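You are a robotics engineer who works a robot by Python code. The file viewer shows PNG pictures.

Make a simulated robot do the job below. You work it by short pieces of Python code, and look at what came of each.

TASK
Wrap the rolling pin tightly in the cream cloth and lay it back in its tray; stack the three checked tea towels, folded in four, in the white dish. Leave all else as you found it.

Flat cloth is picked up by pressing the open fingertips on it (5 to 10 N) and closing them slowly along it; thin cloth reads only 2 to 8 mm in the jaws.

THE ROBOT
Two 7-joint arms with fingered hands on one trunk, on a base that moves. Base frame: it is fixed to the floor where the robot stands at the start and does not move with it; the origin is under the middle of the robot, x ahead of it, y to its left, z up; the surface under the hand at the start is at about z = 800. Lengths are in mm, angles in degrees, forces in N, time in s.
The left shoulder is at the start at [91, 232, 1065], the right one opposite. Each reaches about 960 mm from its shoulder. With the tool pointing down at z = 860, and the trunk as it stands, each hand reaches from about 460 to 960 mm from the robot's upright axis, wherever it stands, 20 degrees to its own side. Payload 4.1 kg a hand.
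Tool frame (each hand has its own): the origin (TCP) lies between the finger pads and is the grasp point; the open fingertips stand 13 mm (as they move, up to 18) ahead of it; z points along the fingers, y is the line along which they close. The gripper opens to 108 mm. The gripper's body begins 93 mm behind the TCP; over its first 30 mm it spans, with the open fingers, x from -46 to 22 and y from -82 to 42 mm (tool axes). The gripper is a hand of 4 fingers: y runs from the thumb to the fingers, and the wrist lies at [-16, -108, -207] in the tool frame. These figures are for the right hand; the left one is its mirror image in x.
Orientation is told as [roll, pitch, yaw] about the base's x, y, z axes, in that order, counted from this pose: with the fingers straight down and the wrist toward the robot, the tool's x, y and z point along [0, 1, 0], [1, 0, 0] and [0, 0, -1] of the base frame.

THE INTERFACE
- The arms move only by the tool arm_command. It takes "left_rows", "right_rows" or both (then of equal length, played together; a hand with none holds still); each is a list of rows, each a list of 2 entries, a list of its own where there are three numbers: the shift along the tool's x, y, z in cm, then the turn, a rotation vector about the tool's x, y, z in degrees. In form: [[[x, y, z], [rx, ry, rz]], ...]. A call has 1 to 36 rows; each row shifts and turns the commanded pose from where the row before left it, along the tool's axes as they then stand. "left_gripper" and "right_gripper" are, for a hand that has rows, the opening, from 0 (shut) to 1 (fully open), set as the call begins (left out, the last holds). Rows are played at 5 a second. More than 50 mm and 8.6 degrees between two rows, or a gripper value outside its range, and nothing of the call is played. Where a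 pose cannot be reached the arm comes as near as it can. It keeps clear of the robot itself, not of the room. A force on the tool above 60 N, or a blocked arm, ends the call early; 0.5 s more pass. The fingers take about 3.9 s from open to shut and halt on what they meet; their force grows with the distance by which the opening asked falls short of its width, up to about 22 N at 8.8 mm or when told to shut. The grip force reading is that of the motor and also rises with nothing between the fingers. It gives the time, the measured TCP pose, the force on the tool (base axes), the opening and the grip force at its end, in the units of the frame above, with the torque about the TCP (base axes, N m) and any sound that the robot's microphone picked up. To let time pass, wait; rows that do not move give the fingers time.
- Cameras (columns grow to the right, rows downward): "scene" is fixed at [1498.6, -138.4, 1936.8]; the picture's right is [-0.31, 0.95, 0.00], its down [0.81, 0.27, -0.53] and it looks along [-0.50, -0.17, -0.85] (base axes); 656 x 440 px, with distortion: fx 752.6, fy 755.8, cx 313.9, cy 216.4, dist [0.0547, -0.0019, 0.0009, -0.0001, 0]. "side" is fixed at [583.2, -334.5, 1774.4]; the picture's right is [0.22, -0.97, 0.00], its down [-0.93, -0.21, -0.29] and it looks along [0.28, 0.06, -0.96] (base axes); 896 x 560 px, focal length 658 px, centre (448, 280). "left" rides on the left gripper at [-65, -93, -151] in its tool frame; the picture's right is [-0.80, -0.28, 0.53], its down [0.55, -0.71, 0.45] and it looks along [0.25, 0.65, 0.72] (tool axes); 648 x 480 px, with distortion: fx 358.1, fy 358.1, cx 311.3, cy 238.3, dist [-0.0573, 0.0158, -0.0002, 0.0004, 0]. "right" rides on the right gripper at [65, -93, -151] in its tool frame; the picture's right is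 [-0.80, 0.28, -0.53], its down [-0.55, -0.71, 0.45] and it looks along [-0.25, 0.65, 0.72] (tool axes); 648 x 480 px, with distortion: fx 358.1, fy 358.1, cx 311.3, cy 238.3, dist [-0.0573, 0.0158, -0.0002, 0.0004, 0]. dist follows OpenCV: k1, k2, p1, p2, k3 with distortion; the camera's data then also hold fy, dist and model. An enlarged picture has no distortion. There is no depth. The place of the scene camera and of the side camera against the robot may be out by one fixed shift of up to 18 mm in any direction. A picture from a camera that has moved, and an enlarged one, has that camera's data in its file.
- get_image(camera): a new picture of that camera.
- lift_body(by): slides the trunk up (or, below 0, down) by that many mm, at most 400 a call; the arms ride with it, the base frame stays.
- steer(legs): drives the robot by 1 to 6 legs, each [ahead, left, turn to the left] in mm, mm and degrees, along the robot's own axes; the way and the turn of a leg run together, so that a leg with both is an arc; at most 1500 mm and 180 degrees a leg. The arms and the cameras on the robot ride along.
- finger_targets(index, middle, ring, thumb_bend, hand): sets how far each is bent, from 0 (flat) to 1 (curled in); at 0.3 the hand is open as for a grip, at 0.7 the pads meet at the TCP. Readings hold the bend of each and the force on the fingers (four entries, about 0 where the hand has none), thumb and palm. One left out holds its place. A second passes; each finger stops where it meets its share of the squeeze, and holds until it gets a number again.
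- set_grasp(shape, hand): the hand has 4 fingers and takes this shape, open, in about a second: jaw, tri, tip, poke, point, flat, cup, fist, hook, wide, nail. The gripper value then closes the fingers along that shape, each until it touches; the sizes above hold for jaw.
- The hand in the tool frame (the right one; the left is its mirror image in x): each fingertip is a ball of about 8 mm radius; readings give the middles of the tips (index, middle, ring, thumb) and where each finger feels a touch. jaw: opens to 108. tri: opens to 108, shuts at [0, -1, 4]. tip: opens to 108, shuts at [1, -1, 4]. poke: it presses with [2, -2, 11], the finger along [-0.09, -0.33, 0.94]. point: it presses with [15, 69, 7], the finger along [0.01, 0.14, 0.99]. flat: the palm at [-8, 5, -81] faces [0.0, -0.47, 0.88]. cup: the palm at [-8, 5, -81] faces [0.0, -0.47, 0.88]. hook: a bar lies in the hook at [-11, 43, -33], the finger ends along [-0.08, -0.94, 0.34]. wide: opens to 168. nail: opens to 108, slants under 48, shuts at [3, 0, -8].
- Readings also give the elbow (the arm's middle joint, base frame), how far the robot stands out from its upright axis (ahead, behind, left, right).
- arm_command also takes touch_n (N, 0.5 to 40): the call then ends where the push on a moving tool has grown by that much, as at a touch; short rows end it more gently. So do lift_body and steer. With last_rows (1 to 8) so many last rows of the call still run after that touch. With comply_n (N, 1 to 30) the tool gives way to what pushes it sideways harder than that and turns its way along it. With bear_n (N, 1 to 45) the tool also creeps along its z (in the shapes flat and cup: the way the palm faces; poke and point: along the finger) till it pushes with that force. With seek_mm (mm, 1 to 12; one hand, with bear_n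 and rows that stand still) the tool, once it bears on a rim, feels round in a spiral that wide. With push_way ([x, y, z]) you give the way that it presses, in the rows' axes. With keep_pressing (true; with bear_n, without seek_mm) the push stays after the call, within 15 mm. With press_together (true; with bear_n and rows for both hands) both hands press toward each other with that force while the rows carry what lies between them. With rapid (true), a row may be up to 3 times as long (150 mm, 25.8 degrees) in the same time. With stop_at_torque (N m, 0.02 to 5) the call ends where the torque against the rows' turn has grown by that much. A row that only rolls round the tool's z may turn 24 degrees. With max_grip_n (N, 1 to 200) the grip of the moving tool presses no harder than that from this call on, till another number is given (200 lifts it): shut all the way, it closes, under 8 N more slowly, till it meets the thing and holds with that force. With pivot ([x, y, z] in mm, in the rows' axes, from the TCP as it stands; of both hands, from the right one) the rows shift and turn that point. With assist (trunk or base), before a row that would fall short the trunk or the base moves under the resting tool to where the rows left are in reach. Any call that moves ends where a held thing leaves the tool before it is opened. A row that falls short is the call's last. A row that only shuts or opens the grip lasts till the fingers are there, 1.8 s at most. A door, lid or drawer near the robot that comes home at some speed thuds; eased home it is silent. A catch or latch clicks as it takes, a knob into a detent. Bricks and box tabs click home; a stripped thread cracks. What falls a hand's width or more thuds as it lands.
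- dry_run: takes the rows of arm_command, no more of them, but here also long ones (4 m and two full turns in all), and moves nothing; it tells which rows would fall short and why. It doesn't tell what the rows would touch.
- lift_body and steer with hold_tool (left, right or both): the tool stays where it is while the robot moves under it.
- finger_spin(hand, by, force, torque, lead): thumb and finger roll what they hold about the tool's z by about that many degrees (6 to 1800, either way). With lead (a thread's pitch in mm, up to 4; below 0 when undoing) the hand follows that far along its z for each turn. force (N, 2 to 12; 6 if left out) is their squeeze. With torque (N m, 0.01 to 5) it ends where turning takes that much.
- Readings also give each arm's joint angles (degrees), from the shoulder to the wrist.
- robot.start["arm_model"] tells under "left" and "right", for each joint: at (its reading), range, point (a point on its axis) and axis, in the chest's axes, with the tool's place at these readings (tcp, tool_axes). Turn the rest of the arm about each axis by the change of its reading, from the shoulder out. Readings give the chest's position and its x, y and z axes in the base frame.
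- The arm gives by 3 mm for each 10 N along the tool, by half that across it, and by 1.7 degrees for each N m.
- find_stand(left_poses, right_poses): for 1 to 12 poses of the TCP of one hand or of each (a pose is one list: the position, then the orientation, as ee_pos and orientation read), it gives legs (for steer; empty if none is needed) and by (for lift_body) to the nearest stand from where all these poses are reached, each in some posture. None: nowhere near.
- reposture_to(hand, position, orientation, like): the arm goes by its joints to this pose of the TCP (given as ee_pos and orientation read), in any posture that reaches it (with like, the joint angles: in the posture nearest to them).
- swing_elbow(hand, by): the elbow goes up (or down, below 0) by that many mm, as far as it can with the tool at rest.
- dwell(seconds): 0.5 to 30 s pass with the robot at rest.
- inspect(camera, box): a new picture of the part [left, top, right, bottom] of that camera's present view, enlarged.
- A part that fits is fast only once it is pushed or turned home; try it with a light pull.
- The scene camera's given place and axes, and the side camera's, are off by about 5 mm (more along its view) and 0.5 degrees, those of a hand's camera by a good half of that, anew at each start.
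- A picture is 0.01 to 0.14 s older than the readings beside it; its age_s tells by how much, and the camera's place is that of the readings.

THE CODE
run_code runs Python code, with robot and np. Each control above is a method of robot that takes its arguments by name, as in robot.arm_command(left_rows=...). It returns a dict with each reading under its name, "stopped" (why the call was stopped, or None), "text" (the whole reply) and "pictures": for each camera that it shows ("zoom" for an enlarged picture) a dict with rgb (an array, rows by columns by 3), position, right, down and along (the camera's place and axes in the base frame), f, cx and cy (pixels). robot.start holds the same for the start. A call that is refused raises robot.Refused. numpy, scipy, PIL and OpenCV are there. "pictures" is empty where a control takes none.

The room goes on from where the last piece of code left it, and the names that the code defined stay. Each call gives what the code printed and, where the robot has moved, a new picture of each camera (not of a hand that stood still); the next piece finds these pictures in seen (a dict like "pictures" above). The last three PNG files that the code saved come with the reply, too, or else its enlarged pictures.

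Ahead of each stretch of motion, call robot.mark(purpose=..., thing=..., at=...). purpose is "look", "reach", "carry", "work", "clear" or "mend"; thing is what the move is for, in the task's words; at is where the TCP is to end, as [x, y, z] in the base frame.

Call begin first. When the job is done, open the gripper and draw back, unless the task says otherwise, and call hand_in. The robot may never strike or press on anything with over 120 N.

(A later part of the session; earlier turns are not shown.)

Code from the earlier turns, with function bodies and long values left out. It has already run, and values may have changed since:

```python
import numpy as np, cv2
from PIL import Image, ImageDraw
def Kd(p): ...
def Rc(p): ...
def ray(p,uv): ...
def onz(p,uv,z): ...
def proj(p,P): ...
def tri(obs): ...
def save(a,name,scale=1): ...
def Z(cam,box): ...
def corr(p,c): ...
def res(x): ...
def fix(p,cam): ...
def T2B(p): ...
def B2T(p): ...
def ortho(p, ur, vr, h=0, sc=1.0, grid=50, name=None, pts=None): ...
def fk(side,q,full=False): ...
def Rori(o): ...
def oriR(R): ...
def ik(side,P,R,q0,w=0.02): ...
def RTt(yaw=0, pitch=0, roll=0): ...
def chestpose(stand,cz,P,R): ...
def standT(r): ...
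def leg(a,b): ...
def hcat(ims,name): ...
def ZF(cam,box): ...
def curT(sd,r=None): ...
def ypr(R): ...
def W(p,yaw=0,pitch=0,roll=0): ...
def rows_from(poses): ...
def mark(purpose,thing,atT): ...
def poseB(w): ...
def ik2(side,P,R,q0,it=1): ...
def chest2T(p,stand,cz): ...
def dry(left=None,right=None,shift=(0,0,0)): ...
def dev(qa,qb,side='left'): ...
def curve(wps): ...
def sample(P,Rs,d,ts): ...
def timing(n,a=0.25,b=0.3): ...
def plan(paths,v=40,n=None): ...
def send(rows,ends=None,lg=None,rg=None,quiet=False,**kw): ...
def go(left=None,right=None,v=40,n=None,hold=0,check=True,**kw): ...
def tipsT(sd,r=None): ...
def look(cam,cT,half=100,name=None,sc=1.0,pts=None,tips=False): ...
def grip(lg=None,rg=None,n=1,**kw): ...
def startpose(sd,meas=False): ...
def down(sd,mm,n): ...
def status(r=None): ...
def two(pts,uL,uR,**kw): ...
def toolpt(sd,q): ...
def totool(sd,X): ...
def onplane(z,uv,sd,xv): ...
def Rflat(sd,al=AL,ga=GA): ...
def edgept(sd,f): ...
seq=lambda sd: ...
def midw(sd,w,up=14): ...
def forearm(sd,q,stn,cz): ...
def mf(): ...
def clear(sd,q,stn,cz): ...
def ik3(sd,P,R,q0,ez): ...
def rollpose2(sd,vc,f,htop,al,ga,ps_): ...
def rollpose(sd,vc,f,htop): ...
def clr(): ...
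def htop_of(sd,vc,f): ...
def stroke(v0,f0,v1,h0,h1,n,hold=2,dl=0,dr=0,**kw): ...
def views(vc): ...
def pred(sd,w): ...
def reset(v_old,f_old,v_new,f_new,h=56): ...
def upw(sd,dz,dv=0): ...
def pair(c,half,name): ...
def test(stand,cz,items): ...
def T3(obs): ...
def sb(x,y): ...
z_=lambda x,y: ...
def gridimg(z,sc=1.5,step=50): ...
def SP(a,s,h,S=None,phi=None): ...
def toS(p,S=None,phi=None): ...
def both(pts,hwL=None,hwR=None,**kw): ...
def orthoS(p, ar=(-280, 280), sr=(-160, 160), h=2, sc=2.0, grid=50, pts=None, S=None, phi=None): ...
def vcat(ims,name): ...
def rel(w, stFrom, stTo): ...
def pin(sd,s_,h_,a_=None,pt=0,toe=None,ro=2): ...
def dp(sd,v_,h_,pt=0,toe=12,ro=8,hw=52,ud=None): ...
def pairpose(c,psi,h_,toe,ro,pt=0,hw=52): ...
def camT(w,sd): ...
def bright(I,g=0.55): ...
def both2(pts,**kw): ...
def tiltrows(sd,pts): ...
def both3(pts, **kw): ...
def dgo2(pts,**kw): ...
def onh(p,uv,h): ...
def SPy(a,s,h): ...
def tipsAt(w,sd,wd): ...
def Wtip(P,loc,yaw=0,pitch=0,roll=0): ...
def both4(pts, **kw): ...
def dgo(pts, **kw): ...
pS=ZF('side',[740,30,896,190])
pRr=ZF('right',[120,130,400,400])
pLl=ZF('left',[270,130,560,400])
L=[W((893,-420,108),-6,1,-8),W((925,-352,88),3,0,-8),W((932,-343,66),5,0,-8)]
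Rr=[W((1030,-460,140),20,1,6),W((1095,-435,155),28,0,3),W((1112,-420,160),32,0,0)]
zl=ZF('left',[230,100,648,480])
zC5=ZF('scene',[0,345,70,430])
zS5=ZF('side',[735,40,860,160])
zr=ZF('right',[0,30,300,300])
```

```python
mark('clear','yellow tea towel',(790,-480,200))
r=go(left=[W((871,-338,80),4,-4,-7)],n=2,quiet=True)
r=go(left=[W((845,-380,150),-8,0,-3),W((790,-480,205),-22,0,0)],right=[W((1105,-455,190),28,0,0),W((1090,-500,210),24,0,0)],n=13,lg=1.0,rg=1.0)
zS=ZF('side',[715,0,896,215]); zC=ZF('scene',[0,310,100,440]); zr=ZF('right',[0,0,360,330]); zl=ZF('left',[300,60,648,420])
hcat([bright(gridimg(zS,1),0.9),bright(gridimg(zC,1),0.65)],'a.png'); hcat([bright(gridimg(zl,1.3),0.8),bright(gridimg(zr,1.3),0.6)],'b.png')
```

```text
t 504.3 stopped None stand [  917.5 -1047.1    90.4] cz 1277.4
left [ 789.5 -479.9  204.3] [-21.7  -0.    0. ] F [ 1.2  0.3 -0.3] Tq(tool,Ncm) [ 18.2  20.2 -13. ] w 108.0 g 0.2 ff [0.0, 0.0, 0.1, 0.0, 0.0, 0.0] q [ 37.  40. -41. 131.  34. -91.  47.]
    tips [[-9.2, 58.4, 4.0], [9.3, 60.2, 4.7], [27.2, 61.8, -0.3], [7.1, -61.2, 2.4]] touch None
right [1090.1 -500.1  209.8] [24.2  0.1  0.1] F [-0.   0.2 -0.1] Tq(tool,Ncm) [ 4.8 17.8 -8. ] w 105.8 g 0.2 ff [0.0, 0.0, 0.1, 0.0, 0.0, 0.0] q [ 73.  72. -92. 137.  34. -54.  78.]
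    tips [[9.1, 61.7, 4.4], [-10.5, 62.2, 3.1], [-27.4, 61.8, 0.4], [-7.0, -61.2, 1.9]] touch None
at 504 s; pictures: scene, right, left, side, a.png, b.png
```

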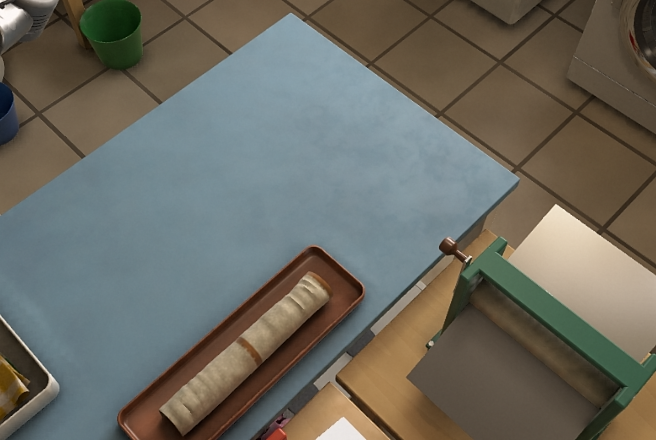

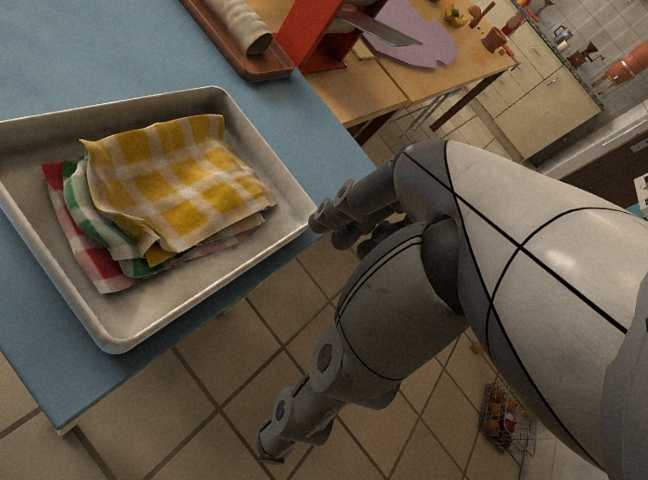

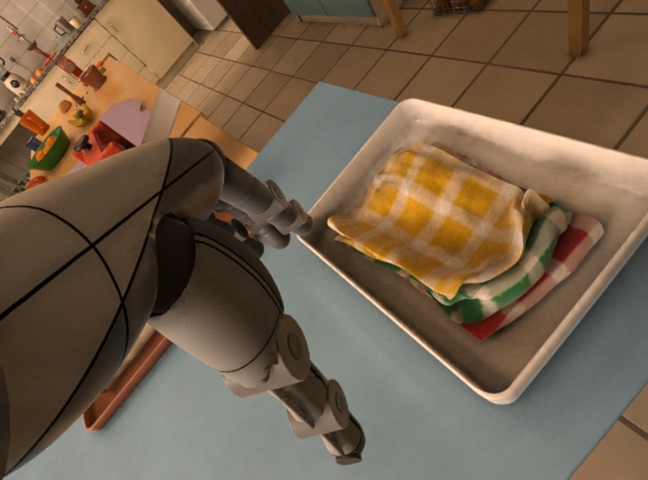

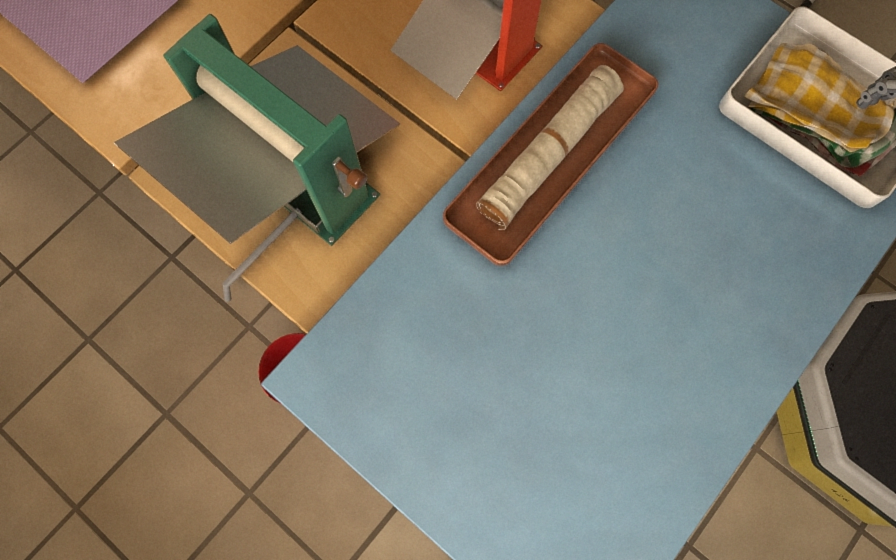

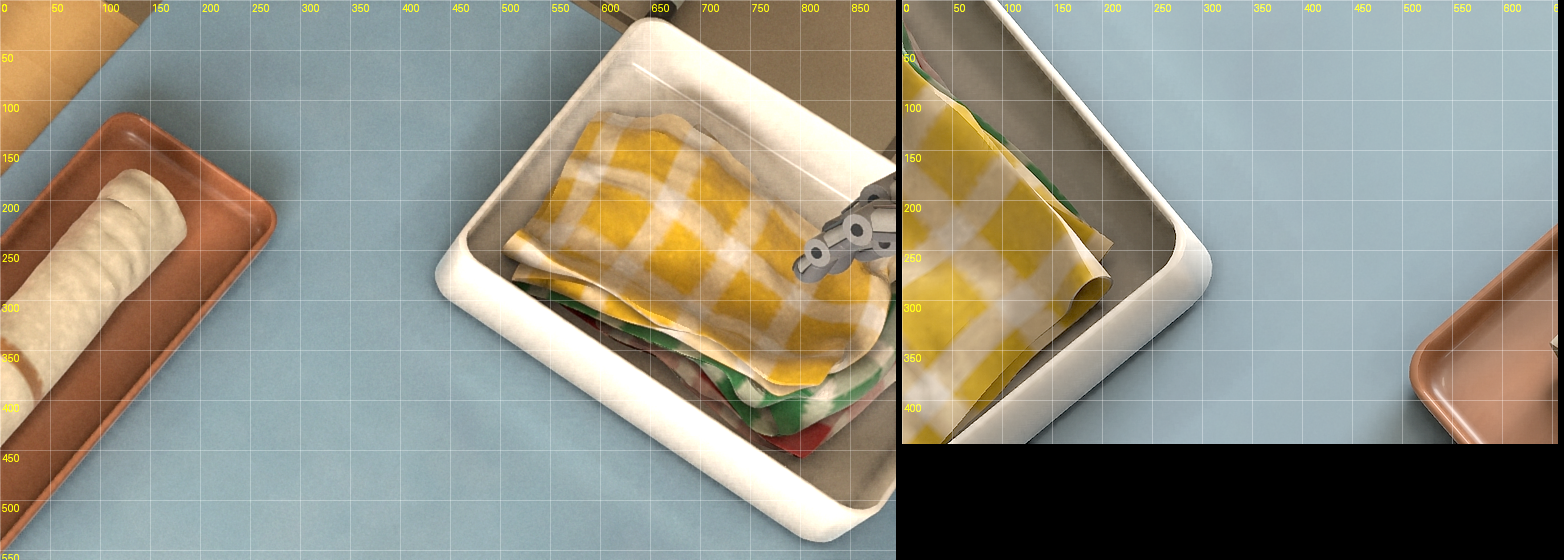

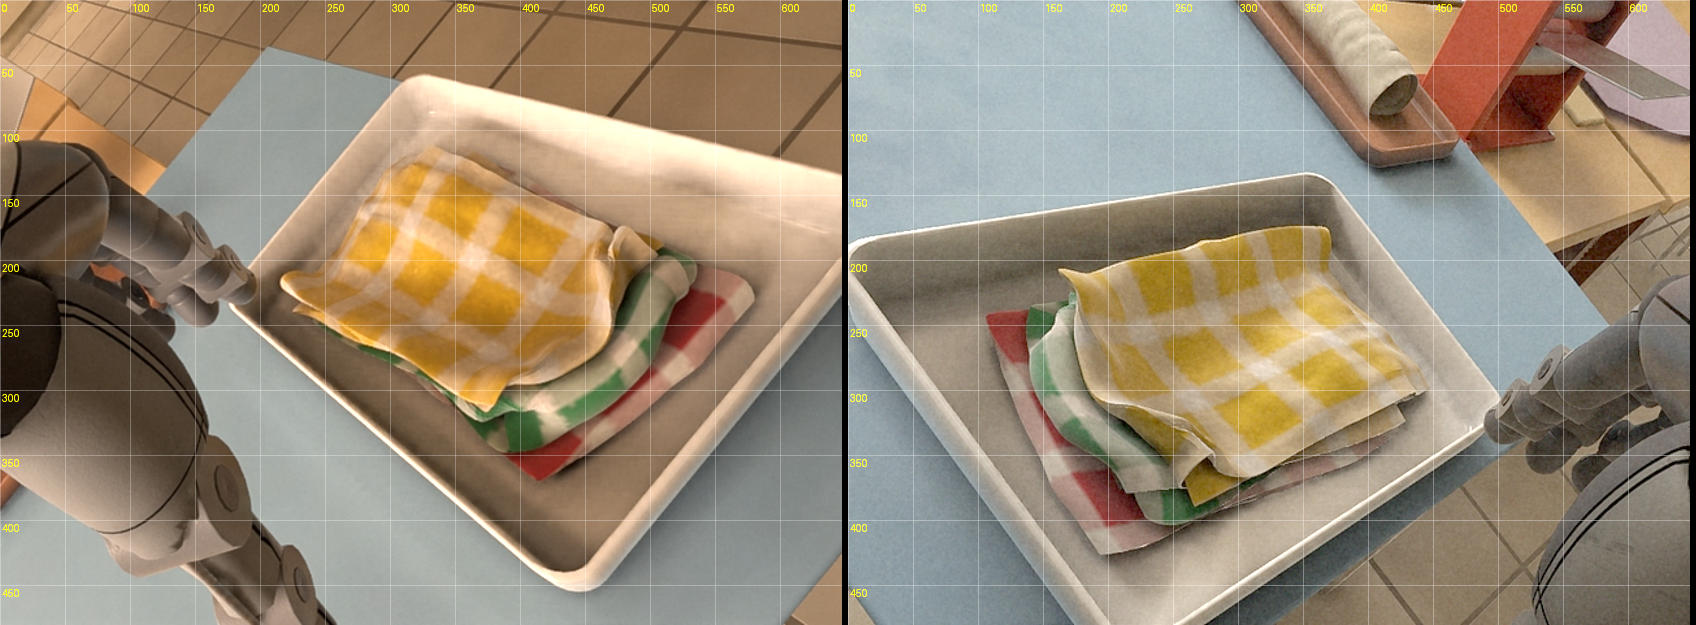

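```python
for nm,a,b in[('yellow near-left',(381,312),(162,207)),('yellow far-left',(217,216),(370,177)),('yellow far-right',(335,113),(443,301)),('yellow near-right',(511,187),(266,389)),('red near-left',(414,369),(106,241)),('red near-right',(580,230),(195,427))]:
    print(nm,T3([(zl,a),(zr,b)]))
now={c:robot.get_image(camera=c)['pictures'][c]['rgb'] for c in('scene','side')}
st=robot.start['pictures']
vcat([Image.fromarray(np.hstack([st['side']['rgb'],now['side']]))],'a.png')
vcat([Image.fromarray(np.hstack([st['scene']['rgb'],now['scene']]))],'b.png')
hcat([Image.fromarray(ZF('side',[430,30,680,275])['rgb']),bright(Image.fromarray(ZF('scene',[110,235,375,440])['rgb']),0.85)],'c.png')
```

```text
yellow near-left (array([ 856.6, -478.6,   64.1]), [1.3, 1.3])
yellow far-left (array([ 849.1, -285.3,   33.2]), [0.9, 0.9])
yellow far-right (array([ 989.6, -317. ,   37.3]), [2.3, 2.3])
yellow near-right (array([ 983.1, -480.1,   29. ]), [2.1, 2.1])
red near-left (array([ 843.3, -503.5,   22.7]), [2.0, 2.0])
red near-right (array([ 979.6, -524.3,   13.7]), [1.8, 1.8])
at 504 s; pictures: a.png, b.png, c.png
```

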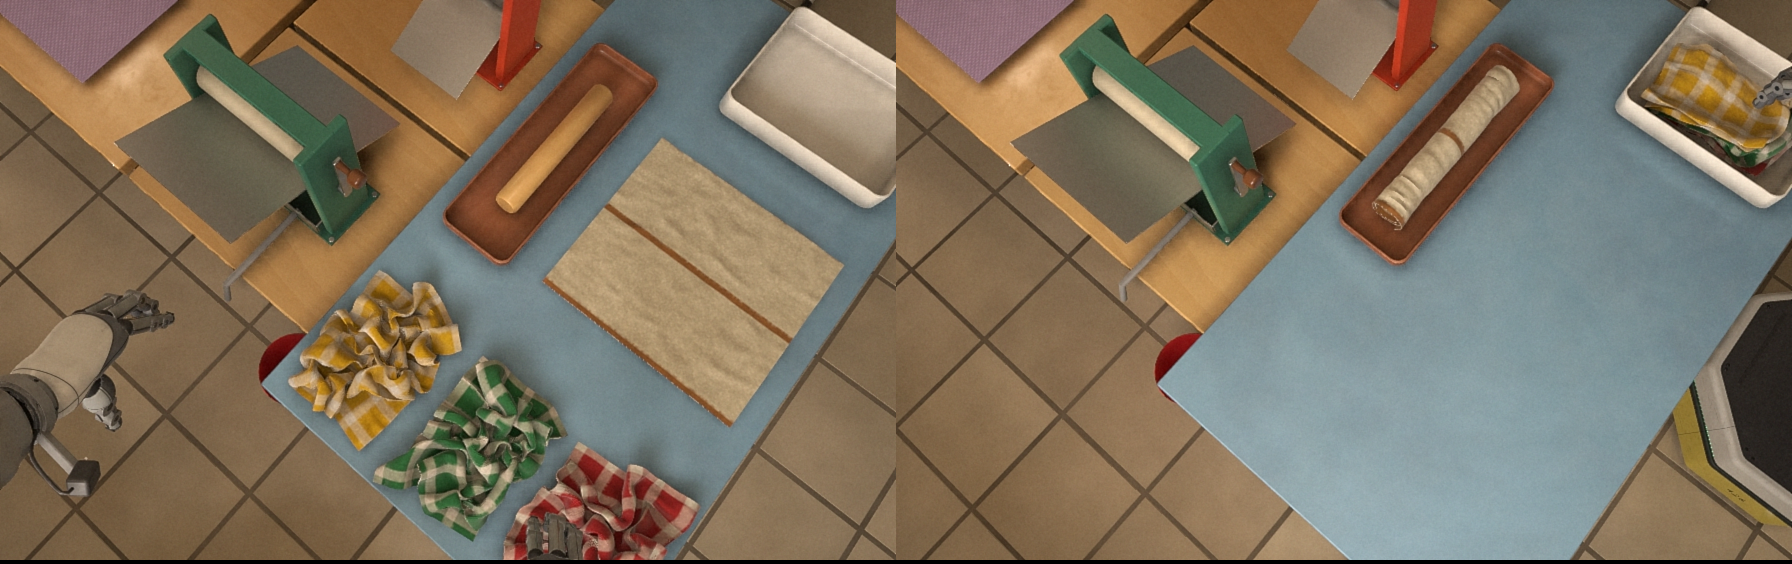

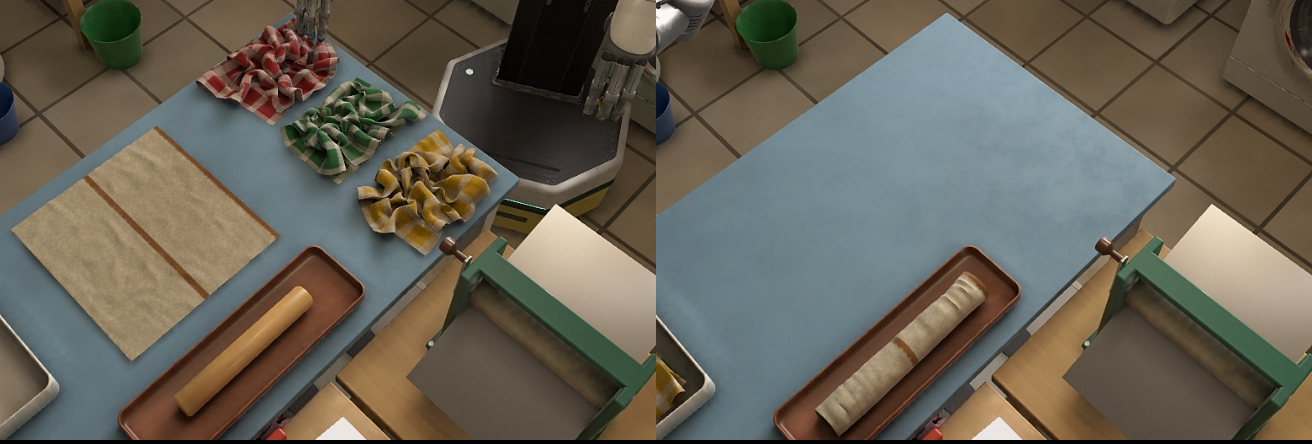

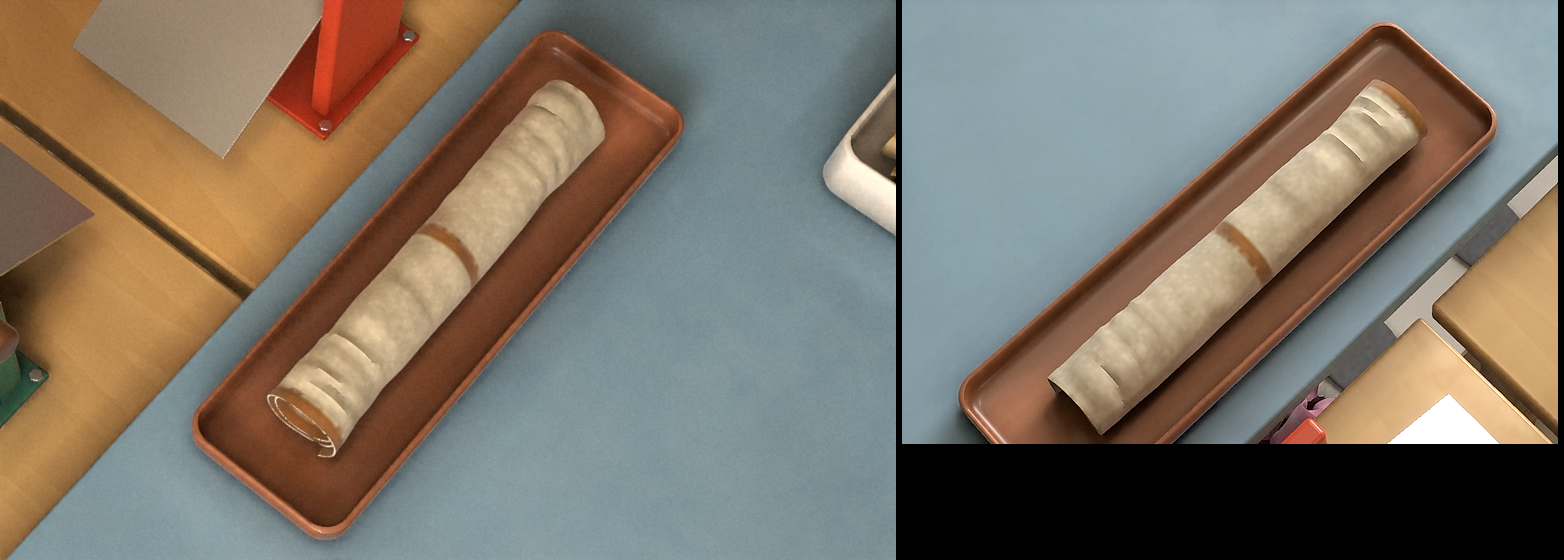

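Request:
hand_in()

```text
Handed in.
```

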